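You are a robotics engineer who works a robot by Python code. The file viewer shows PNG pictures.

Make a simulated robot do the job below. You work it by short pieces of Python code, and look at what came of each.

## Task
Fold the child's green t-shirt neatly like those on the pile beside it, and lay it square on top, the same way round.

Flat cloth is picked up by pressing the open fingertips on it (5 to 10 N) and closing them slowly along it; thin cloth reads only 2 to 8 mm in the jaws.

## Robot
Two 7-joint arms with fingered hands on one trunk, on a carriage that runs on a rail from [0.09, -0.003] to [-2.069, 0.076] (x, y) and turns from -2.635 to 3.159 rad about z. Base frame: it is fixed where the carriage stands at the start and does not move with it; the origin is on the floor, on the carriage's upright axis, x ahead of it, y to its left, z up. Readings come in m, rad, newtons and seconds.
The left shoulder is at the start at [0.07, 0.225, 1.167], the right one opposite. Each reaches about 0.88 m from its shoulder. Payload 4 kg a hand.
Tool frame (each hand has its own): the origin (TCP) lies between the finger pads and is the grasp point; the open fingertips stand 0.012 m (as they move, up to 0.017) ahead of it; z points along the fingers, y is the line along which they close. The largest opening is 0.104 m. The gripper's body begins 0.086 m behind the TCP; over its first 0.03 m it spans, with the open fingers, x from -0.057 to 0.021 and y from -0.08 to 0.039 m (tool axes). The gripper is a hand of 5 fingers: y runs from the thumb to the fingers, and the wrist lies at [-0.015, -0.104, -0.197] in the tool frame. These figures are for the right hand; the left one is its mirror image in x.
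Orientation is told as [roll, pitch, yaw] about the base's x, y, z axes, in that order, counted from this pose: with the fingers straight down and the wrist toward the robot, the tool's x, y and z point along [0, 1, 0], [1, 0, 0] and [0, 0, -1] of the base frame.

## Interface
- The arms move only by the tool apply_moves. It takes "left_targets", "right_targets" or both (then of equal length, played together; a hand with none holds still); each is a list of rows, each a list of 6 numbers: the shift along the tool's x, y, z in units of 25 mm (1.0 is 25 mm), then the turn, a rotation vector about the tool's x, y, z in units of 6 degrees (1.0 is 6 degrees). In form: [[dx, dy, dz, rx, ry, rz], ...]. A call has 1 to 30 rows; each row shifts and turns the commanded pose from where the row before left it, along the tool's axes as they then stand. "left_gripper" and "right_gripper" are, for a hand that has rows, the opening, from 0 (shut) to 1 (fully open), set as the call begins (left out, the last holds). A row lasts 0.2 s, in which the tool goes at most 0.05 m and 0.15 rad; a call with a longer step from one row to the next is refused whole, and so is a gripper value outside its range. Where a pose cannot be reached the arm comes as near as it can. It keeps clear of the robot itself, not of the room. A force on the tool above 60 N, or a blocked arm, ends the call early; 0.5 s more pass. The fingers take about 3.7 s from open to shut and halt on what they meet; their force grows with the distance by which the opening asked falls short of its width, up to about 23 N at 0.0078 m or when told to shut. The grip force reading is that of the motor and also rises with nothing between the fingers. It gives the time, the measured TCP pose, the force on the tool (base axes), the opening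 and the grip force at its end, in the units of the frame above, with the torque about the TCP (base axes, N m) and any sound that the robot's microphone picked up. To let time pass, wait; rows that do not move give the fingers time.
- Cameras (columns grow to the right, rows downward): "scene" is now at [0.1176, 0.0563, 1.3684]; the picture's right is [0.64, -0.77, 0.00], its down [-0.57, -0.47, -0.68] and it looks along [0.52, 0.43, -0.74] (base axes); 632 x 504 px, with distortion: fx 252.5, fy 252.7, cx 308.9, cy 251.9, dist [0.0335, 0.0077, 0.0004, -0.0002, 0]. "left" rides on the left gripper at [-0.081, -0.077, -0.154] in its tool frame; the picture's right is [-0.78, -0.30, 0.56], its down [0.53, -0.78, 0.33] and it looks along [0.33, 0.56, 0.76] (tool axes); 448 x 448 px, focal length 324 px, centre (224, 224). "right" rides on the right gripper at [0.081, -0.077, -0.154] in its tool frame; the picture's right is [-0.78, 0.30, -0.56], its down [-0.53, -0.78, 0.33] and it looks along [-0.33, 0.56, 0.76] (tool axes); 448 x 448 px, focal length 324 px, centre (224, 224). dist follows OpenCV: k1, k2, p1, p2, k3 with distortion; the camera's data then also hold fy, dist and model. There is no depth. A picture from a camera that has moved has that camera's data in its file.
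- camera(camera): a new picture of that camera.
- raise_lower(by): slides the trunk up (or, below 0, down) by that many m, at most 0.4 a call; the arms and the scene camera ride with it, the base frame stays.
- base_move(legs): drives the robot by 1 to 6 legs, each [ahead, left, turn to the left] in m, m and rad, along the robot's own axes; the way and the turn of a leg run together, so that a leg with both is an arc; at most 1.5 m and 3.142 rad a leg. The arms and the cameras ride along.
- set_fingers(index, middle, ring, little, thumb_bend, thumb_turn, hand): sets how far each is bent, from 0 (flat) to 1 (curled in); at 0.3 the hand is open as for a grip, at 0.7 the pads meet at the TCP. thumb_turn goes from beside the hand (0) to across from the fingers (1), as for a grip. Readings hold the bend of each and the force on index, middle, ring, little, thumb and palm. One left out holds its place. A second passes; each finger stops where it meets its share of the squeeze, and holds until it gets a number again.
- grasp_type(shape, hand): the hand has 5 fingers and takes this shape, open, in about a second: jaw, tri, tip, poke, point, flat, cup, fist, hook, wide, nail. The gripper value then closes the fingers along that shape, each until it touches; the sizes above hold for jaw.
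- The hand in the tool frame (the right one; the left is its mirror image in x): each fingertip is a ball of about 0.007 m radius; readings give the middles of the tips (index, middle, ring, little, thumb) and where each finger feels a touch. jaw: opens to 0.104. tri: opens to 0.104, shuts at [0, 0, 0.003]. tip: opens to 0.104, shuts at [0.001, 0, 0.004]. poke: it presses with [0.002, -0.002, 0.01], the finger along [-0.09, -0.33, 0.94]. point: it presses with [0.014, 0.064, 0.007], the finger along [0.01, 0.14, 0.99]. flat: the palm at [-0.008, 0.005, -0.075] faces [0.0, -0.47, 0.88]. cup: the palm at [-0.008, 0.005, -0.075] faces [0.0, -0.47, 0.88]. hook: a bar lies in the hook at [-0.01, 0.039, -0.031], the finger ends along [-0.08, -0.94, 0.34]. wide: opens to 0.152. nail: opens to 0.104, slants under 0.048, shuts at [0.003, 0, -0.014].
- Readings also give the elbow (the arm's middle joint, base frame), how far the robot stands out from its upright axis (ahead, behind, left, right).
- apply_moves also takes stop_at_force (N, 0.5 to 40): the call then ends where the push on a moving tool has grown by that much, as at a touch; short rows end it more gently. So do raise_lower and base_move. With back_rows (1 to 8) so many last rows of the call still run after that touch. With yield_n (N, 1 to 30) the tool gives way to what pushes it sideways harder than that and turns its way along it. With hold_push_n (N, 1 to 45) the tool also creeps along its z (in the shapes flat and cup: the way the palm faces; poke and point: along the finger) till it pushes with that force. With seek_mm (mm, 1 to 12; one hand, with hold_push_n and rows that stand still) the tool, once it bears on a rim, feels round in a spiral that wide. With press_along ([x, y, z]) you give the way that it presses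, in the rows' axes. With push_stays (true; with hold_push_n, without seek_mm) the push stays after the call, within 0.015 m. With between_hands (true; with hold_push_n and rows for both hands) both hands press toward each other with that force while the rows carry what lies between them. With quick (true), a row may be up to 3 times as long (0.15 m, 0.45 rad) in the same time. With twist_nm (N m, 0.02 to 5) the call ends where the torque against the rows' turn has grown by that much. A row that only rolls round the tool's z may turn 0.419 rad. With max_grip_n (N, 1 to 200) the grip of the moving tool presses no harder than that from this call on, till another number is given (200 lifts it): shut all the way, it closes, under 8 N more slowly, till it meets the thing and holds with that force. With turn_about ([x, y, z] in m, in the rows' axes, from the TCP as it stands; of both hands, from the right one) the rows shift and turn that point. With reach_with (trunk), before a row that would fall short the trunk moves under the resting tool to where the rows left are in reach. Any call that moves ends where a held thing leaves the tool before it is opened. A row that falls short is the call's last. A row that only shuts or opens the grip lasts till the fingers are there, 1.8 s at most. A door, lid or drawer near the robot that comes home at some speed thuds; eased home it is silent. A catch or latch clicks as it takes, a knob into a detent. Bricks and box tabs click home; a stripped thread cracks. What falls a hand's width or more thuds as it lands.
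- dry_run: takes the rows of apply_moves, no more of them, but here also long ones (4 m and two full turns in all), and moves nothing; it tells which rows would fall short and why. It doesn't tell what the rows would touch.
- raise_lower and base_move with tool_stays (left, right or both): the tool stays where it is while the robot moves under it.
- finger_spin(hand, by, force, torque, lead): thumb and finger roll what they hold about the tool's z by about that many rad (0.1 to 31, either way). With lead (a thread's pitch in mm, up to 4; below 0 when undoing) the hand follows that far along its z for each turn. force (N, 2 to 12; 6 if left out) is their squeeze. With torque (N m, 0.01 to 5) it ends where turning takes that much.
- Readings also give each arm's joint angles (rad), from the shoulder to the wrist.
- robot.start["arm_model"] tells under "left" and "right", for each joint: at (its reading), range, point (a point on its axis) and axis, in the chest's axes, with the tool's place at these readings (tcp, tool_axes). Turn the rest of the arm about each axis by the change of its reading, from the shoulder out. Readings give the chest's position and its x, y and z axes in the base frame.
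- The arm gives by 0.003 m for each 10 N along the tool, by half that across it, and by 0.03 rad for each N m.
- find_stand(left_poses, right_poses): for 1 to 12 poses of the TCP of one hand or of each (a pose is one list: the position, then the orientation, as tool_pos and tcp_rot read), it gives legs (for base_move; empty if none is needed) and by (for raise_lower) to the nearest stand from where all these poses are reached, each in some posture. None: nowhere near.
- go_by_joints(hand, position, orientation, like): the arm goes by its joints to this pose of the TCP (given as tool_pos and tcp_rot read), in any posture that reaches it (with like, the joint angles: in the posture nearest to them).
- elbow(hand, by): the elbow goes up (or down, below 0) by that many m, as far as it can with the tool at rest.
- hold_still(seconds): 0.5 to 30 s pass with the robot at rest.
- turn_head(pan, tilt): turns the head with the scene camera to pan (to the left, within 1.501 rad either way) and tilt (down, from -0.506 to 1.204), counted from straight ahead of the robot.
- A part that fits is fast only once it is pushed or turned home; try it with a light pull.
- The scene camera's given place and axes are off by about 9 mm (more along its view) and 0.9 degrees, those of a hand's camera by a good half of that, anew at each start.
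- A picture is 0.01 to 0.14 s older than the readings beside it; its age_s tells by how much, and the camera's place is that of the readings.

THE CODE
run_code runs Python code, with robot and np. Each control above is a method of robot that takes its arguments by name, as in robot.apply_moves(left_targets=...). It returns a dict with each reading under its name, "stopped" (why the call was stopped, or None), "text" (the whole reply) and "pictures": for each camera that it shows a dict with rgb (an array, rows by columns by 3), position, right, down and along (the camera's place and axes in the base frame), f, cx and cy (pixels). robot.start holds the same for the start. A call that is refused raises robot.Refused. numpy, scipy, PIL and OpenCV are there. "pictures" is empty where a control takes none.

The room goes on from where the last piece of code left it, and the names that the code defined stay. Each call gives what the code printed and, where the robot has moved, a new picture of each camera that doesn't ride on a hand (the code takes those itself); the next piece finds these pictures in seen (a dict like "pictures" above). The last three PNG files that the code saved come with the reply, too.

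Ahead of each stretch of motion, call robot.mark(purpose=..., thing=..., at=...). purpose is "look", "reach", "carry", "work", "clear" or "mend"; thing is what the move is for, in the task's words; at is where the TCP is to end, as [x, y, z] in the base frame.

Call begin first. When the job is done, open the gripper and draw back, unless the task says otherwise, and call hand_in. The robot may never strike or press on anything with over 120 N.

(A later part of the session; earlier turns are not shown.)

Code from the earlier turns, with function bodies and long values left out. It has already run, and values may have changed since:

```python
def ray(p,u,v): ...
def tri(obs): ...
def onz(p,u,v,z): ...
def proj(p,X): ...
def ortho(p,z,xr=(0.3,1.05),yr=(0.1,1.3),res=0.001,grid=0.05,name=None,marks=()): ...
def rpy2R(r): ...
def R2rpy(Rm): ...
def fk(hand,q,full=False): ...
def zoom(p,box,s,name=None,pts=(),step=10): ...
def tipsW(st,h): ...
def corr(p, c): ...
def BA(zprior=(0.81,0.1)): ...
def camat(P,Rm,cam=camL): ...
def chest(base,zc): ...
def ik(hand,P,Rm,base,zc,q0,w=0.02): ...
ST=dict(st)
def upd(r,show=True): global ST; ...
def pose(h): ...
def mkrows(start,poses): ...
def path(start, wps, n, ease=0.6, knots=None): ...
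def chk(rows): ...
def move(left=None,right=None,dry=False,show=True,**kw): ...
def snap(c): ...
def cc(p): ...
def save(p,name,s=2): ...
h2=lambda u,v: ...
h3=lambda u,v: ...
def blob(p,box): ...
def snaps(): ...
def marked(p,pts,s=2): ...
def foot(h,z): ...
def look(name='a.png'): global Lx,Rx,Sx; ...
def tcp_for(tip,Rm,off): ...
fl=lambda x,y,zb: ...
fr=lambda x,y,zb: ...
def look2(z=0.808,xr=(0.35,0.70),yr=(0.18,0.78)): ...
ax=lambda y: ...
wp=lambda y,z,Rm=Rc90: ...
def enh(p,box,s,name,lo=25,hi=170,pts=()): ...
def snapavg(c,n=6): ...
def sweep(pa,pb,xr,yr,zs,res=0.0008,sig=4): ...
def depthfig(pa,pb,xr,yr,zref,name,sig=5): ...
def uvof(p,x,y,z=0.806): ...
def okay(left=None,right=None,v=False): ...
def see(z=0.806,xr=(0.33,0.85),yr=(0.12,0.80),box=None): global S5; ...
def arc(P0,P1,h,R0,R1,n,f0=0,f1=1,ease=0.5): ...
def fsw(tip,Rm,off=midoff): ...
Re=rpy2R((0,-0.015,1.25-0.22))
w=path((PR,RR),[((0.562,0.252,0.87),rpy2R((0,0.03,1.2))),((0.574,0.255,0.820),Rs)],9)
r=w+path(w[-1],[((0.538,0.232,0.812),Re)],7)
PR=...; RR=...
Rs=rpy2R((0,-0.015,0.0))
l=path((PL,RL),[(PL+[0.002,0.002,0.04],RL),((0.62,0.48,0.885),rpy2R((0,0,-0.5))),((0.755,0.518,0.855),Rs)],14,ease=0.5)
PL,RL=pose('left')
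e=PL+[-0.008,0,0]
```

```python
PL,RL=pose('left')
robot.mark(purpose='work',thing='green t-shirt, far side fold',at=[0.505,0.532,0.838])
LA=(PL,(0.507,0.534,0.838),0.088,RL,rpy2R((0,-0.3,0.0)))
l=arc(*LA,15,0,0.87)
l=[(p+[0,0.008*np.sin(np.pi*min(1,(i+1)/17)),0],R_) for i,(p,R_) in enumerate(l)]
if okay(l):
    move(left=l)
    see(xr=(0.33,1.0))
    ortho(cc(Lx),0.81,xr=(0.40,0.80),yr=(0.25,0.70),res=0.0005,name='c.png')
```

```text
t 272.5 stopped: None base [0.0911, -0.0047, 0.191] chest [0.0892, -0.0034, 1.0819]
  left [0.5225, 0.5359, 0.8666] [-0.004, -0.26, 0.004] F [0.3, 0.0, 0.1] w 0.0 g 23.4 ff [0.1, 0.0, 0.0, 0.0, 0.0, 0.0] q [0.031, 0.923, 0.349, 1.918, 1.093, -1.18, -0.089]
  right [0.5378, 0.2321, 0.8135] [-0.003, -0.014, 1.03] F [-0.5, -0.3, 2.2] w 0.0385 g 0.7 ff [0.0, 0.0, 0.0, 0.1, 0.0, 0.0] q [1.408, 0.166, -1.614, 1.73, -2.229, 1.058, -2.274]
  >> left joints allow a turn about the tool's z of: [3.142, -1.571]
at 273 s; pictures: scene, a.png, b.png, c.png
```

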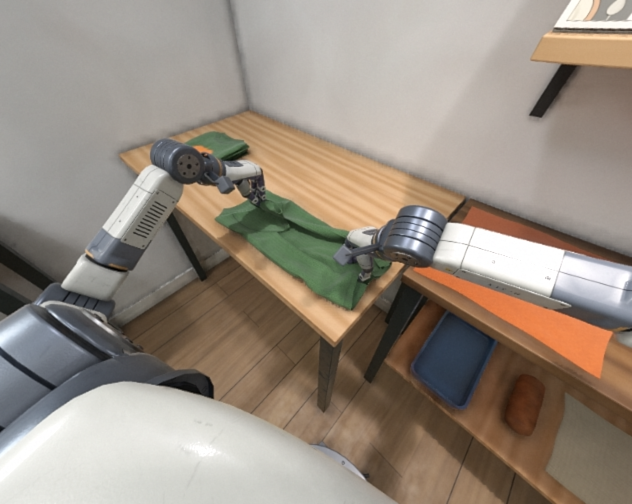

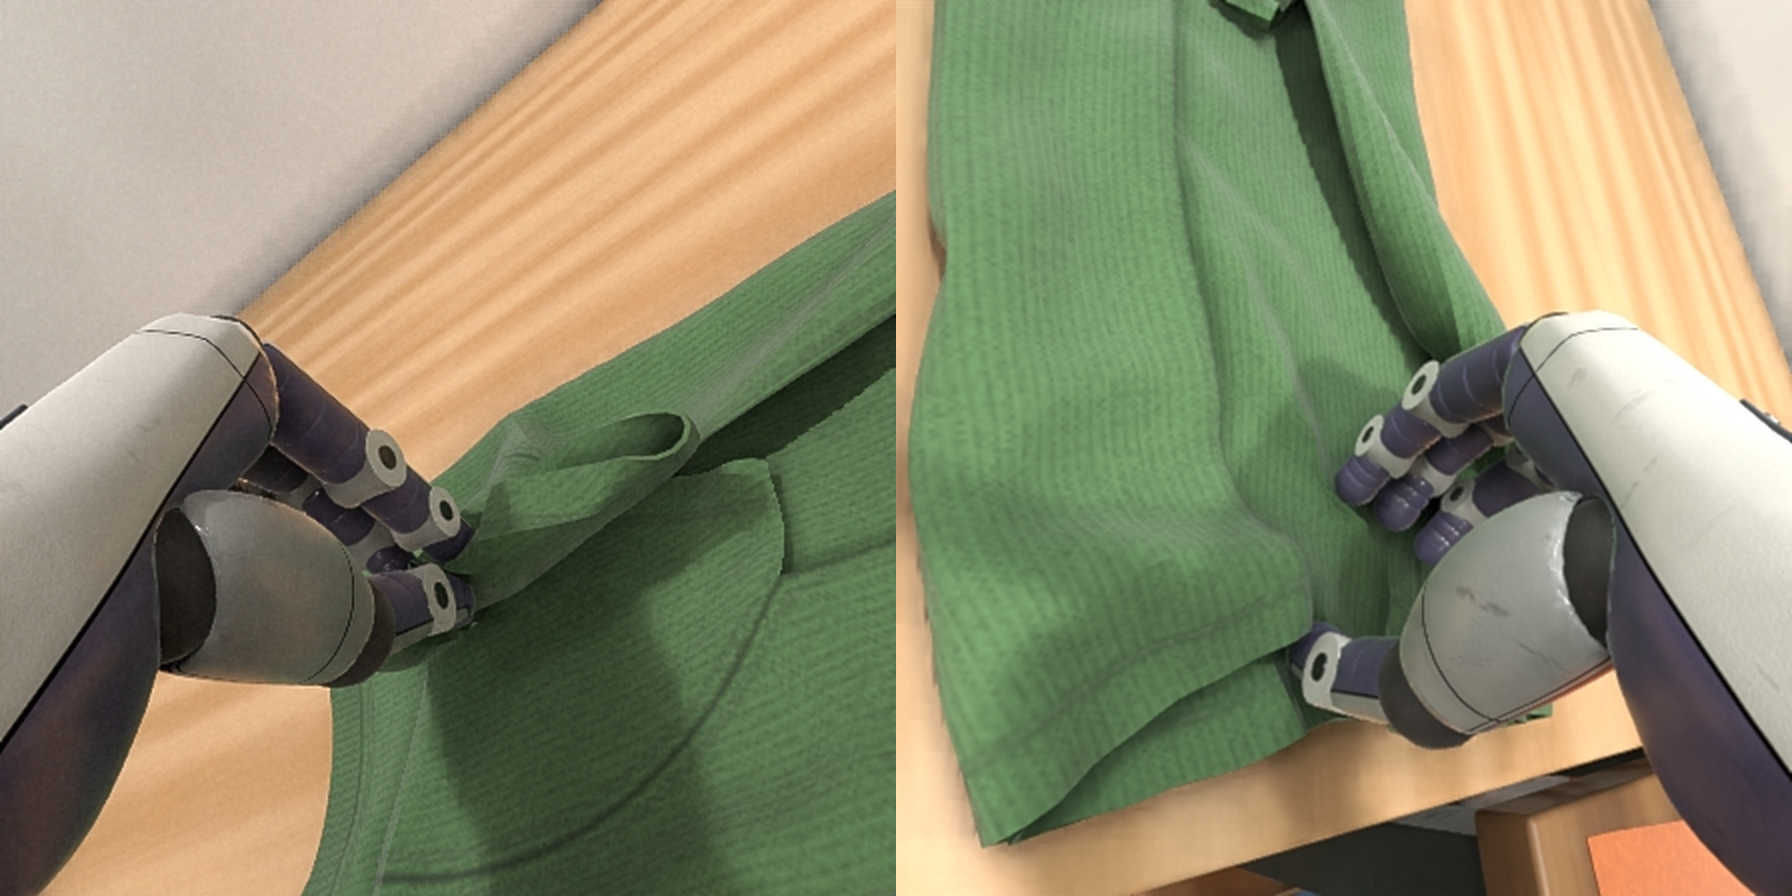

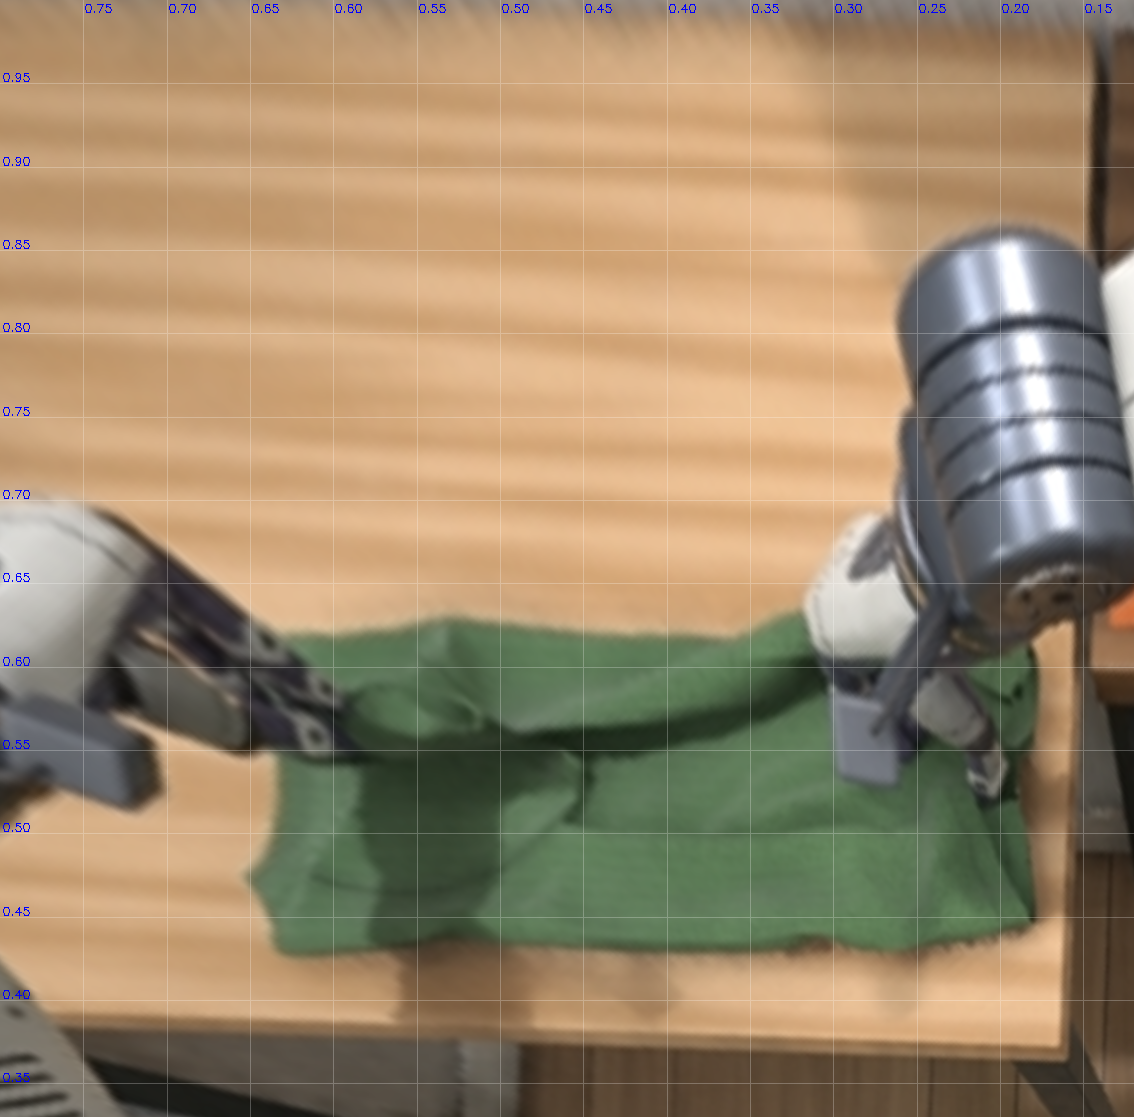

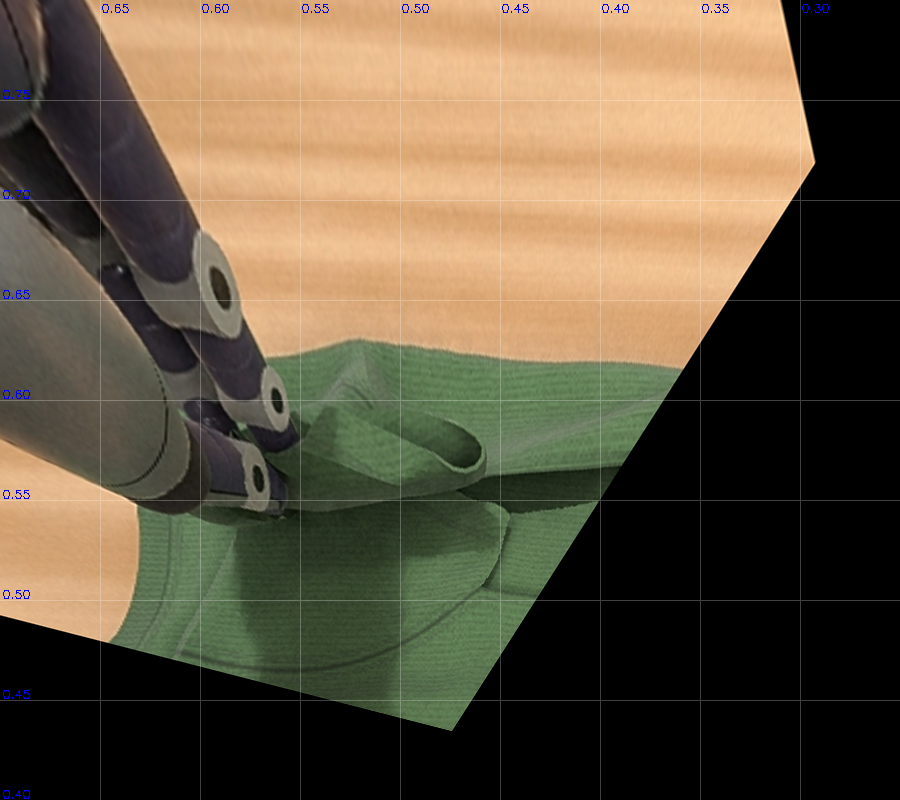

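```python
PL,RL=pose('left');PR,RR=pose('right')
robot.mark(purpose='work',thing='green t-shirt, far side fold',at=[0.526,0.533,0.838])
l=[(PL,RL)]*3+path((PL,RL),[((0.527,0.533,0.838),rpy2R((0,-0.15,0.0)))],6)
r=path((PR,RR),[(PR+[0,-0.004,0.04],RR),((0.53,0.215,0.945),rpy2R((0,0.1,1.1)))],9)
if okay(l,r):
    move(left=l,right=r)
    if ST['stopped']:
        PL,RL=pose('left');PR,RR=pose('right')
        move(left=path((PL,RL),[l[-1]],6),right=path((PR,RR),[r[-1]],6))
    see(xr=(0.33,0.8))
    ortho(cc(Rx),0.812,xr=(0.35,0.75),yr=(0.15,0.72),res=0.0005,name='c.png')
```

```text
t 274.9 stopped: None base [0.0911, -0.0047, 0.191] chest [0.0897, -0.0032, 1.0819]
  left [0.5274, 0.5338, 0.8381] [0.004, -0.154, 0.002] F [0.2, 0.2, 0.0] w 0.0 g 23.5 ff [0.0, 0.1, 0.1, 0.1, 0.0, 0.0] q [0.096, 0.946, 0.223, 1.864, 1.058, -1.216, -0.063]
  right [0.5304, 0.215, 0.9442] [0.007, 0.094, 1.103] F [-0.5, 0.1, 0.0] w 0.0614 g 0.1 ff [0.0, 0.0, 0.1, 0.0, 0.0, 0.0] q [1.639, 0.168, -1.443, 1.705, -1.812, 1.251, -2.475]
  >> left joints allow a turn about the tool's z of: [2.967, -1.571]
  >> right joints allow a turn about the tool's z of: [1.745, -0.349]
at 275 s; pictures: scene, a.png, b.png, c.png
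```

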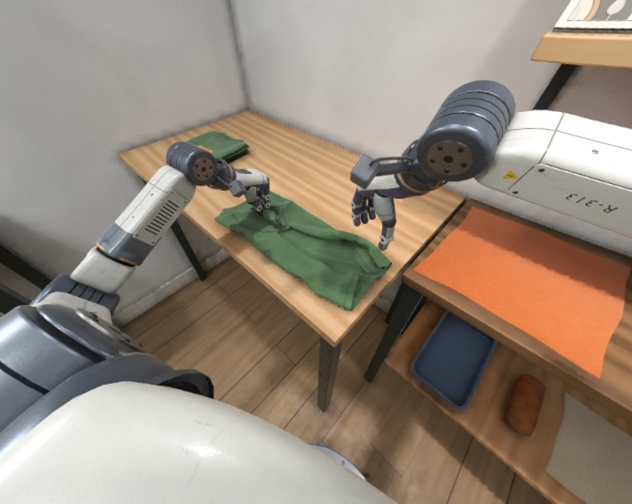

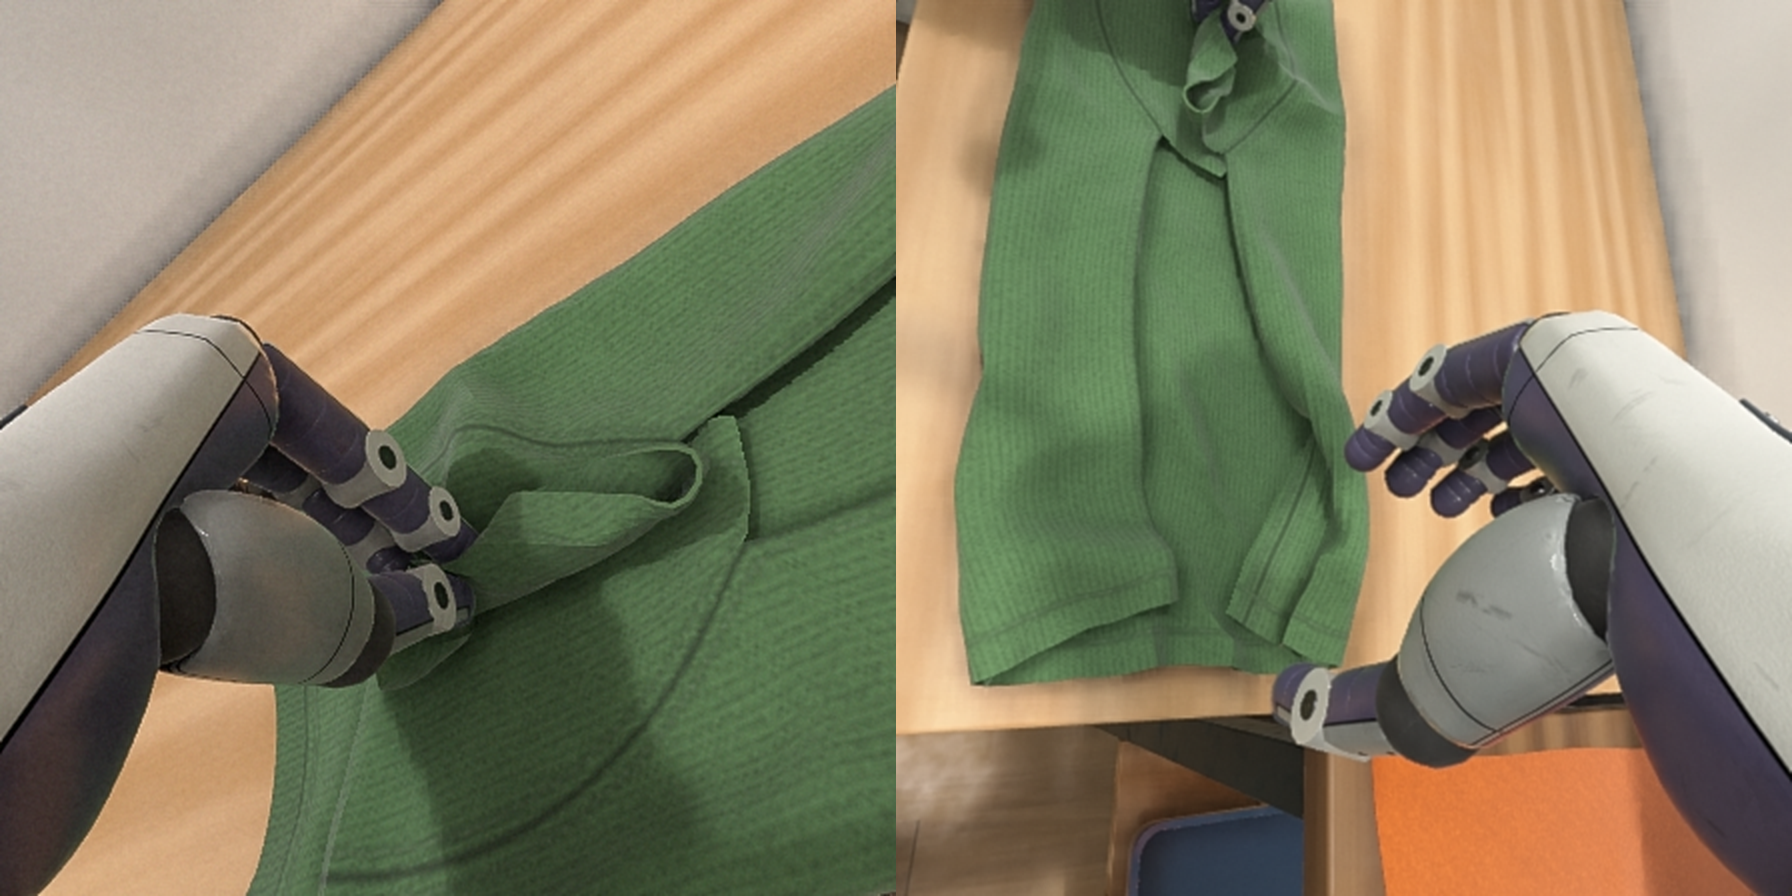

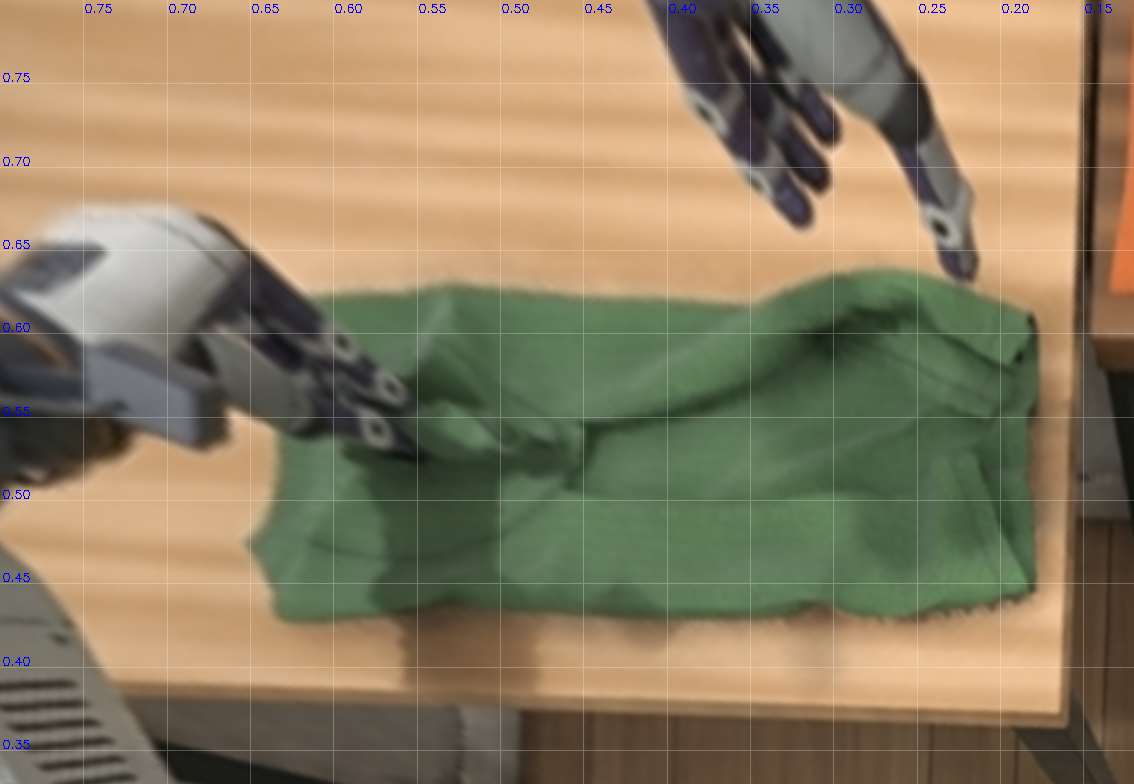

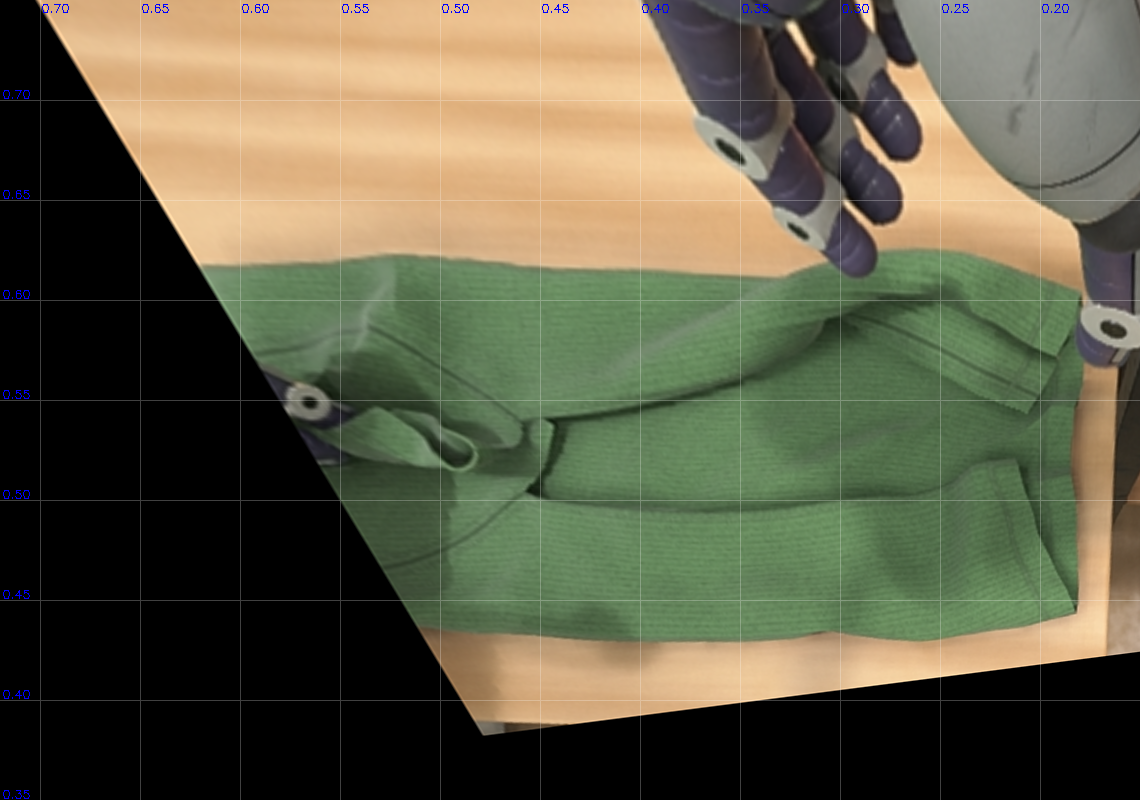

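```python
PL,RL=pose('left');PR,RR=pose('right')
robot.mark(purpose='work',thing='green t-shirt, far flap',at=[0.565,0.22,0.825])
Rw=rpy2R((0,-0.3,1.05));th6=np.array([0,-0.038,0.0025])
a0=fsw((0.564,0.224,0.8165),Rw,th6);a1=fsw((0.546,0.186,0.812),Rw,th6)
r=path((PR,RR),[(a0[0]+[0,0,0.04],Rw),a0],9);l=path((PL,RL),[((0.527,0.533,0.820),RL)],9)
if okay(l+[l[-1]]*6,r+path(a0,[a1],6)):
    move(left=l,right=r,show=False)
    move(left=[pose('left')]*4,hold_push_n=5,show=False)
    move(right=[pose('right')]*3,hold_push_n=2)
    print(tipsW(ST,'right'))
    look2(0.812,(0.40,0.70),(0.14,0.50))
```

```text
t 279.1 stopped: None base [0.0911, -0.0047, 0.191] chest [0.0892, -0.0037, 1.0819]
  left [0.5268, 0.5322, 0.8196] [0.005, -0.155, 0.002] F [0.2, -0.1, 3.7] w 0.0 g 23.5 ff [0.0, 0.0, 0.1, 0.1, 0.1, 0.0] q [0.065, 0.922, 0.22, 1.855, 1.035, -1.178, -0.08]
  right [0.5819, 0.2545, 0.829] [-0.005, -0.297, 1.052] F [-0.7, -0.2, 0.6] w 0.0614 g 0.0 ff [0.1, 0.0, 0.0, 0.0, 0.0, 0.0] q [1.318, 0.234, -1.569, 1.719, -2.513, 0.843, -2.241]
  >> right joints allow a turn about the tool's z of: [2.269, -0.349]
[[0.5953 0.2904 0.8364]
 [0.6105 0.2811 0.8363]
 [0.6246 0.2729 0.8408]
 [0.6369 0.2641 0.8528]
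 [0.5632 0.2225 0.8143]]
at 279 s; pictures: scene, a.png, c.png
```

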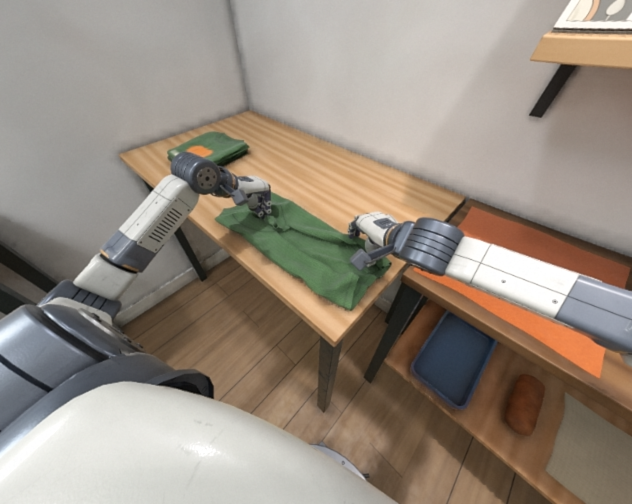

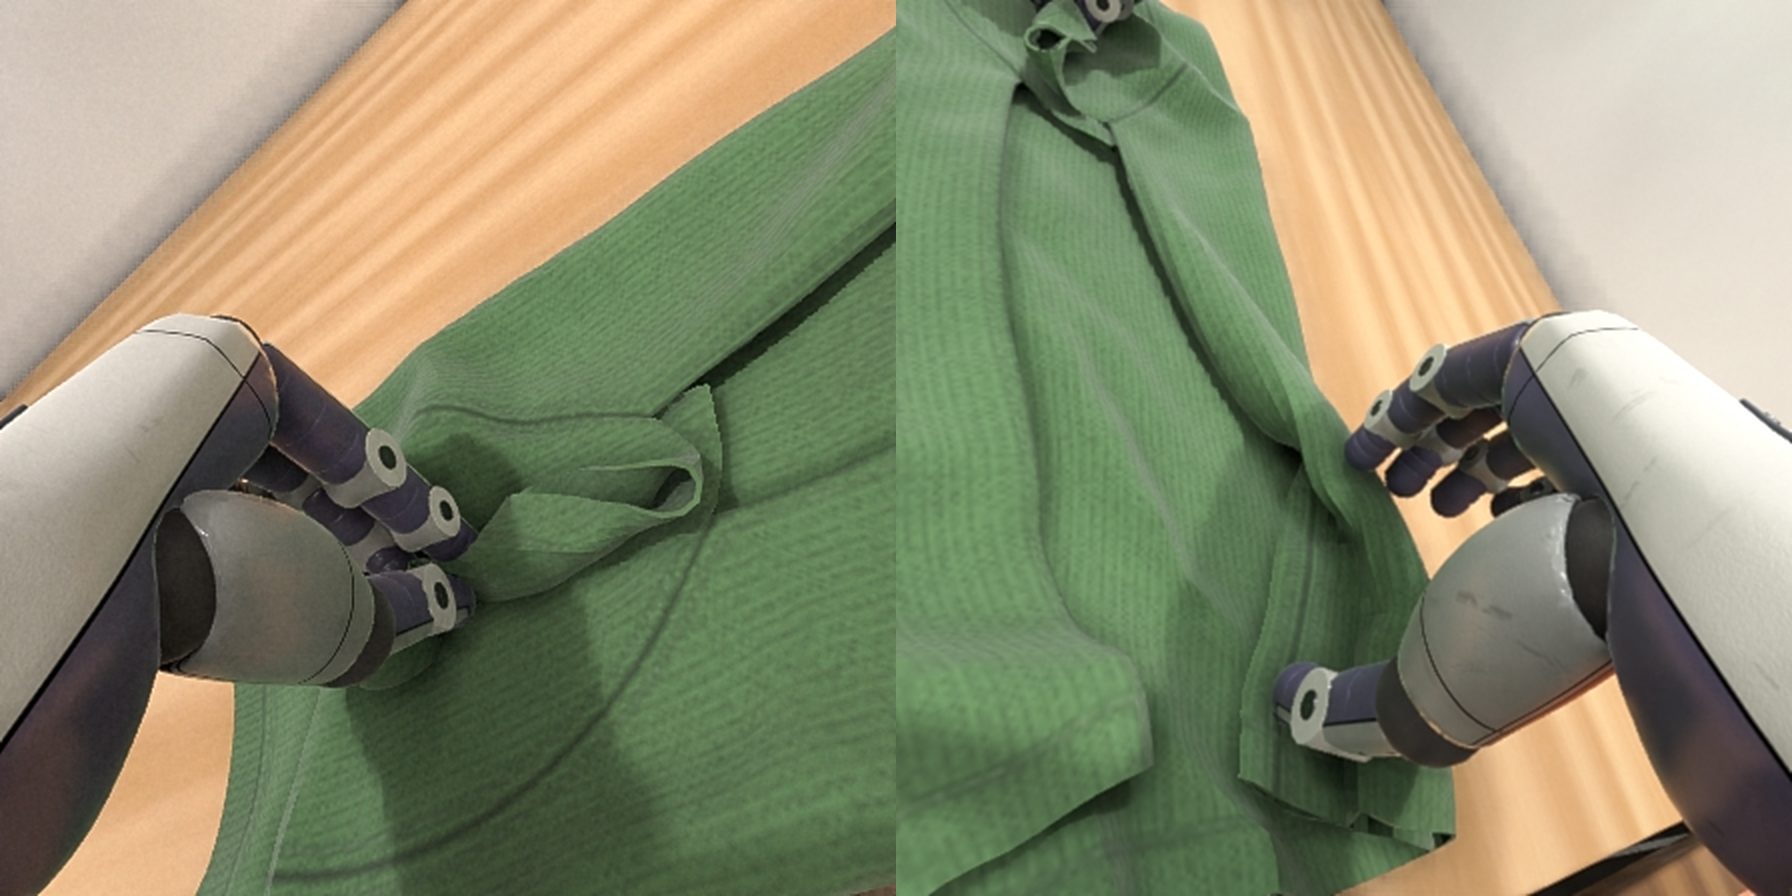

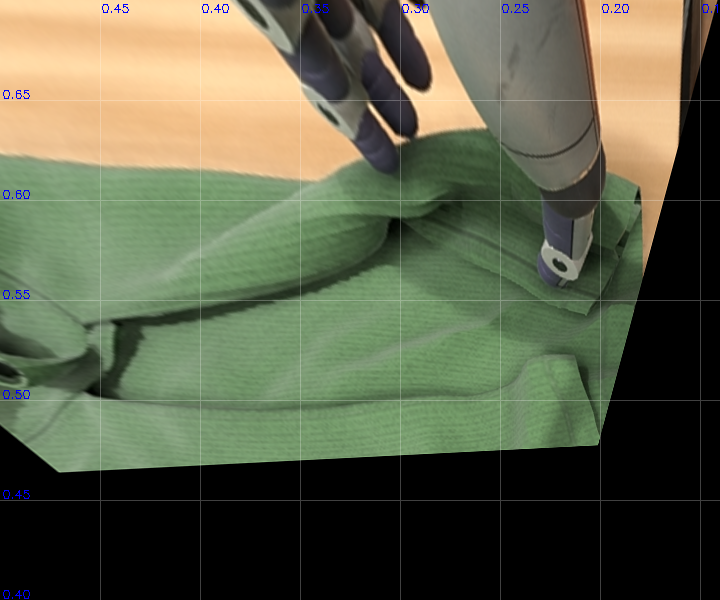

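```python
PR,RR=pose('right')
move(right=path((PR,RR),[(PR+[-0.013,-0.033,0],RR)],7),hold_push_n=1.5)
print(tipsW(ST,'right'))
look2(0.812,(0.40,0.70),(0.14,0.50))
```

```text
t 281.1 stopped: None base [0.0911, -0.0047, 0.191] chest [0.0891, -0.0036, 1.0819]
  left [0.5267, 0.5322, 0.8196] [0.005, -0.157, 0.002] F [0.3, -0.1, 3.7] w 0.0 g 22.6 ff [0.1, 0.0, 0.0, 0.0, 0.0, 0.1] q [0.065, 0.922, 0.22, 1.855, 1.035, -1.178, -0.08]
  right [0.5695, 0.2224, 0.8259] [-0.005, -0.297, 1.052] F [-0.3, 1.5, 3.6] w 0.0614 g 0.0 ff [0.0, 0.1, 0.0, 0.0, 0.0, 0.0] q [1.3, 0.326, -1.573, 1.843, -2.55, 0.864, -2.213]
  >> right joints allow a turn about the tool's z of: [6.109, -0.524]
[[0.5829 0.2583 0.8333]
 [0.5981 0.249  0.8332]
 [0.6122 0.2408 0.8377]
 [0.6245 0.232  0.8497]
 [0.552  0.1918 0.8119]]
at 282 s; pictures: scene, a.png, c.png
```

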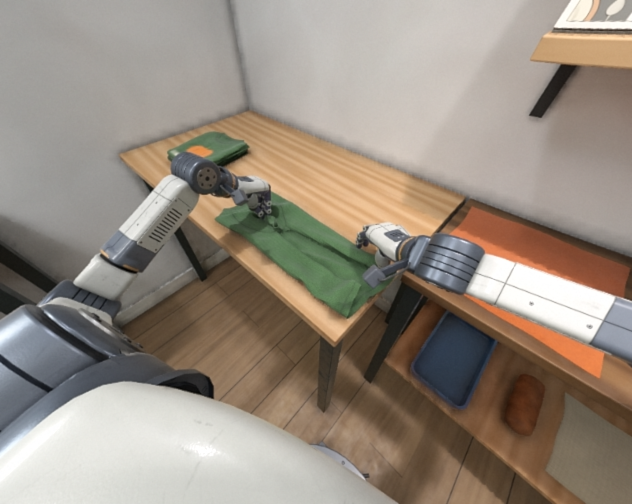

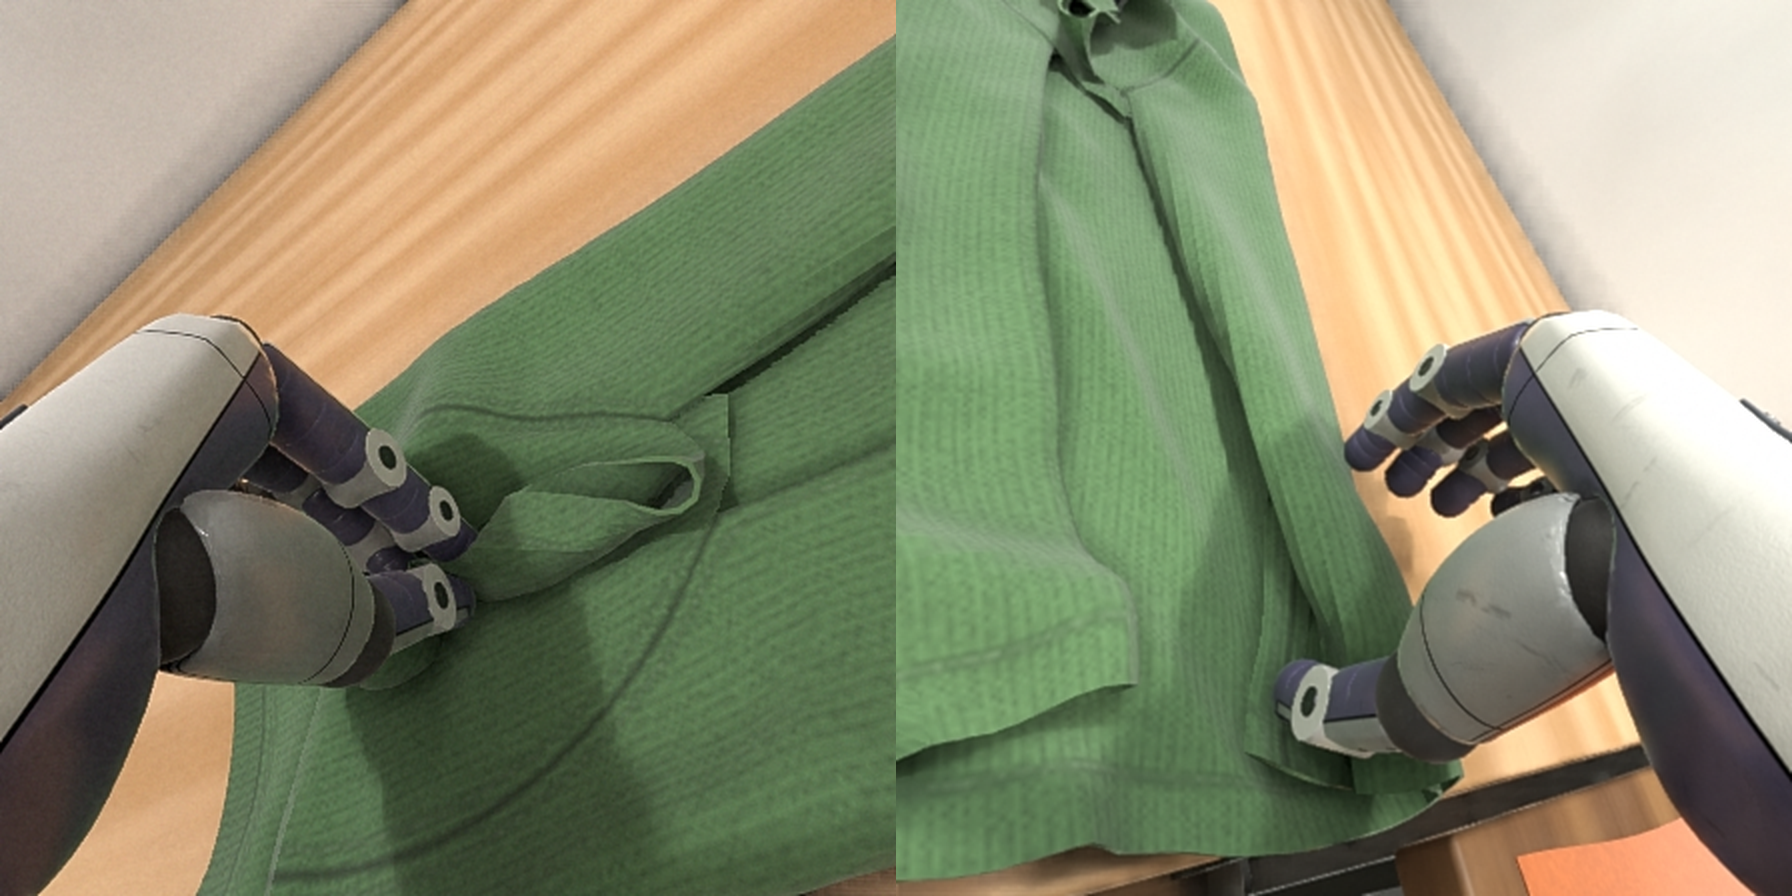

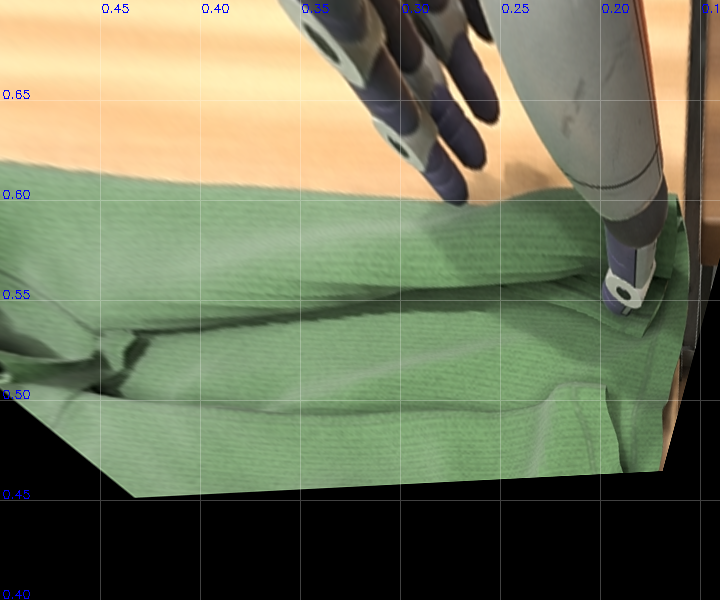

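```python
PL,RL=pose('left');PR,RR=pose('right')
robot.mark(purpose='work',thing='green t-shirt, far sleeve',at=[0.43,0.50,0.86])
Rw=rpy2R((0,0.25,0.2));moL=np.array([0.003,0.029,0.0035])
sw=[fsw((0.562,0.522,0.8245),Rw,moL),fsw((0.455,0.502,0.8225),Rw,moL),fsw((0.44,0.50,0.85),Rw,moL)]
up=(PL+[0,0,0.016],RL)
l=path((PL,RL),[up],2,ease=0)+[up]*2+path(up,[sw[0]],5,ease=0.3)+path(sw[0],sw[1:],11,ease=0.3)
print(chk(mkrows((PL,RL),l)))
if okay(l):
    move(left=l,left_gripper=0.42)
    PL,RL=pose('left')
    robot.mark(purpose='clear',thing='green t-shirt',at=[0.43,0.60,0.93])
    l=path((PL,RL),[((0.42,0.60,0.935),rpy2R((0,0.15,0.15)))],9)
    r=path((PR,RR),[(PR+[0,0.0,0.04],RR),((0.56,0.27,0.96),rpy2R((0,-0.05,1.1)))],9)
    if okay(l,r): move(left=l,right=r)
    see(xr=(0.33,0.8))
    ortho(cc(Rx),0.812,xr=(0.35,0.75),yr=(0.12,0.72),res=0.0005,name='c.png')
```

```text
(np.float64(0.0153), np.float64(0.105))
t 286.0 stopped: None base [0.0911, -0.0047, 0.191] chest [0.089, -0.0035, 1.0819]
  left [0.4138, 0.4919, 0.8585] [0.002, 0.251, 0.194] F [0.0, 0.3, 0.2] w 0.0439 g 0.0 ff [0.0, 0.1, 0.1, 0.0, 0.0, 0.0] q [-0.017, 1.1, 0.321, 2.11, 1.131, -1.681, 0.347]
  right [0.5693, 0.2222, 0.8265] [-0.005, -0.295, 1.052] F [-0.7, 0.1, 5.5] w 0.065 g 0.1 ff [0.1, 0.1, 0.0, 0.0, 0.0, 0.0] q [1.304, 0.326, -1.573, 1.843, -2.543, 0.866, -2.215]
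  >> left joints allow a turn about the tool's z of: [3.316, -0.873]
t 288.5 stopped: None base [0.0911, -0.0047, 0.191] chest [0.0896, -0.0032, 1.0819]
  left [0.4206, 0.6011, 0.9352] [0.0, 0.152, 0.155] F [0.2, 0.2, 0.1] w 0.0439 g 0.1 ff [0.1, 0.1, 0.0, 0.0, 0.0, 0.0] q [0.075, 1.208, 0.476, 1.794, 1.271, -1.672, 0.021]
  right [0.5605, 0.2706, 0.957] [0.002, -0.049, 1.101] F [-0.6, -0.1, 0.2] w 0.0615 g 0.0 ff [0.0, 0.1, 0.1, 0.1, 0.0, 0.0] q [1.644, 0.082, -1.457, 1.56, -1.894, 1.112, -2.499]
  >> left joints allow a turn about the tool's z of: [1.396, -1.222]
  >> right joints allow a turn about the tool's z of: [1.571, -0.349]
at 289 s; pictures: scene, a.png, b.png, c.png
```

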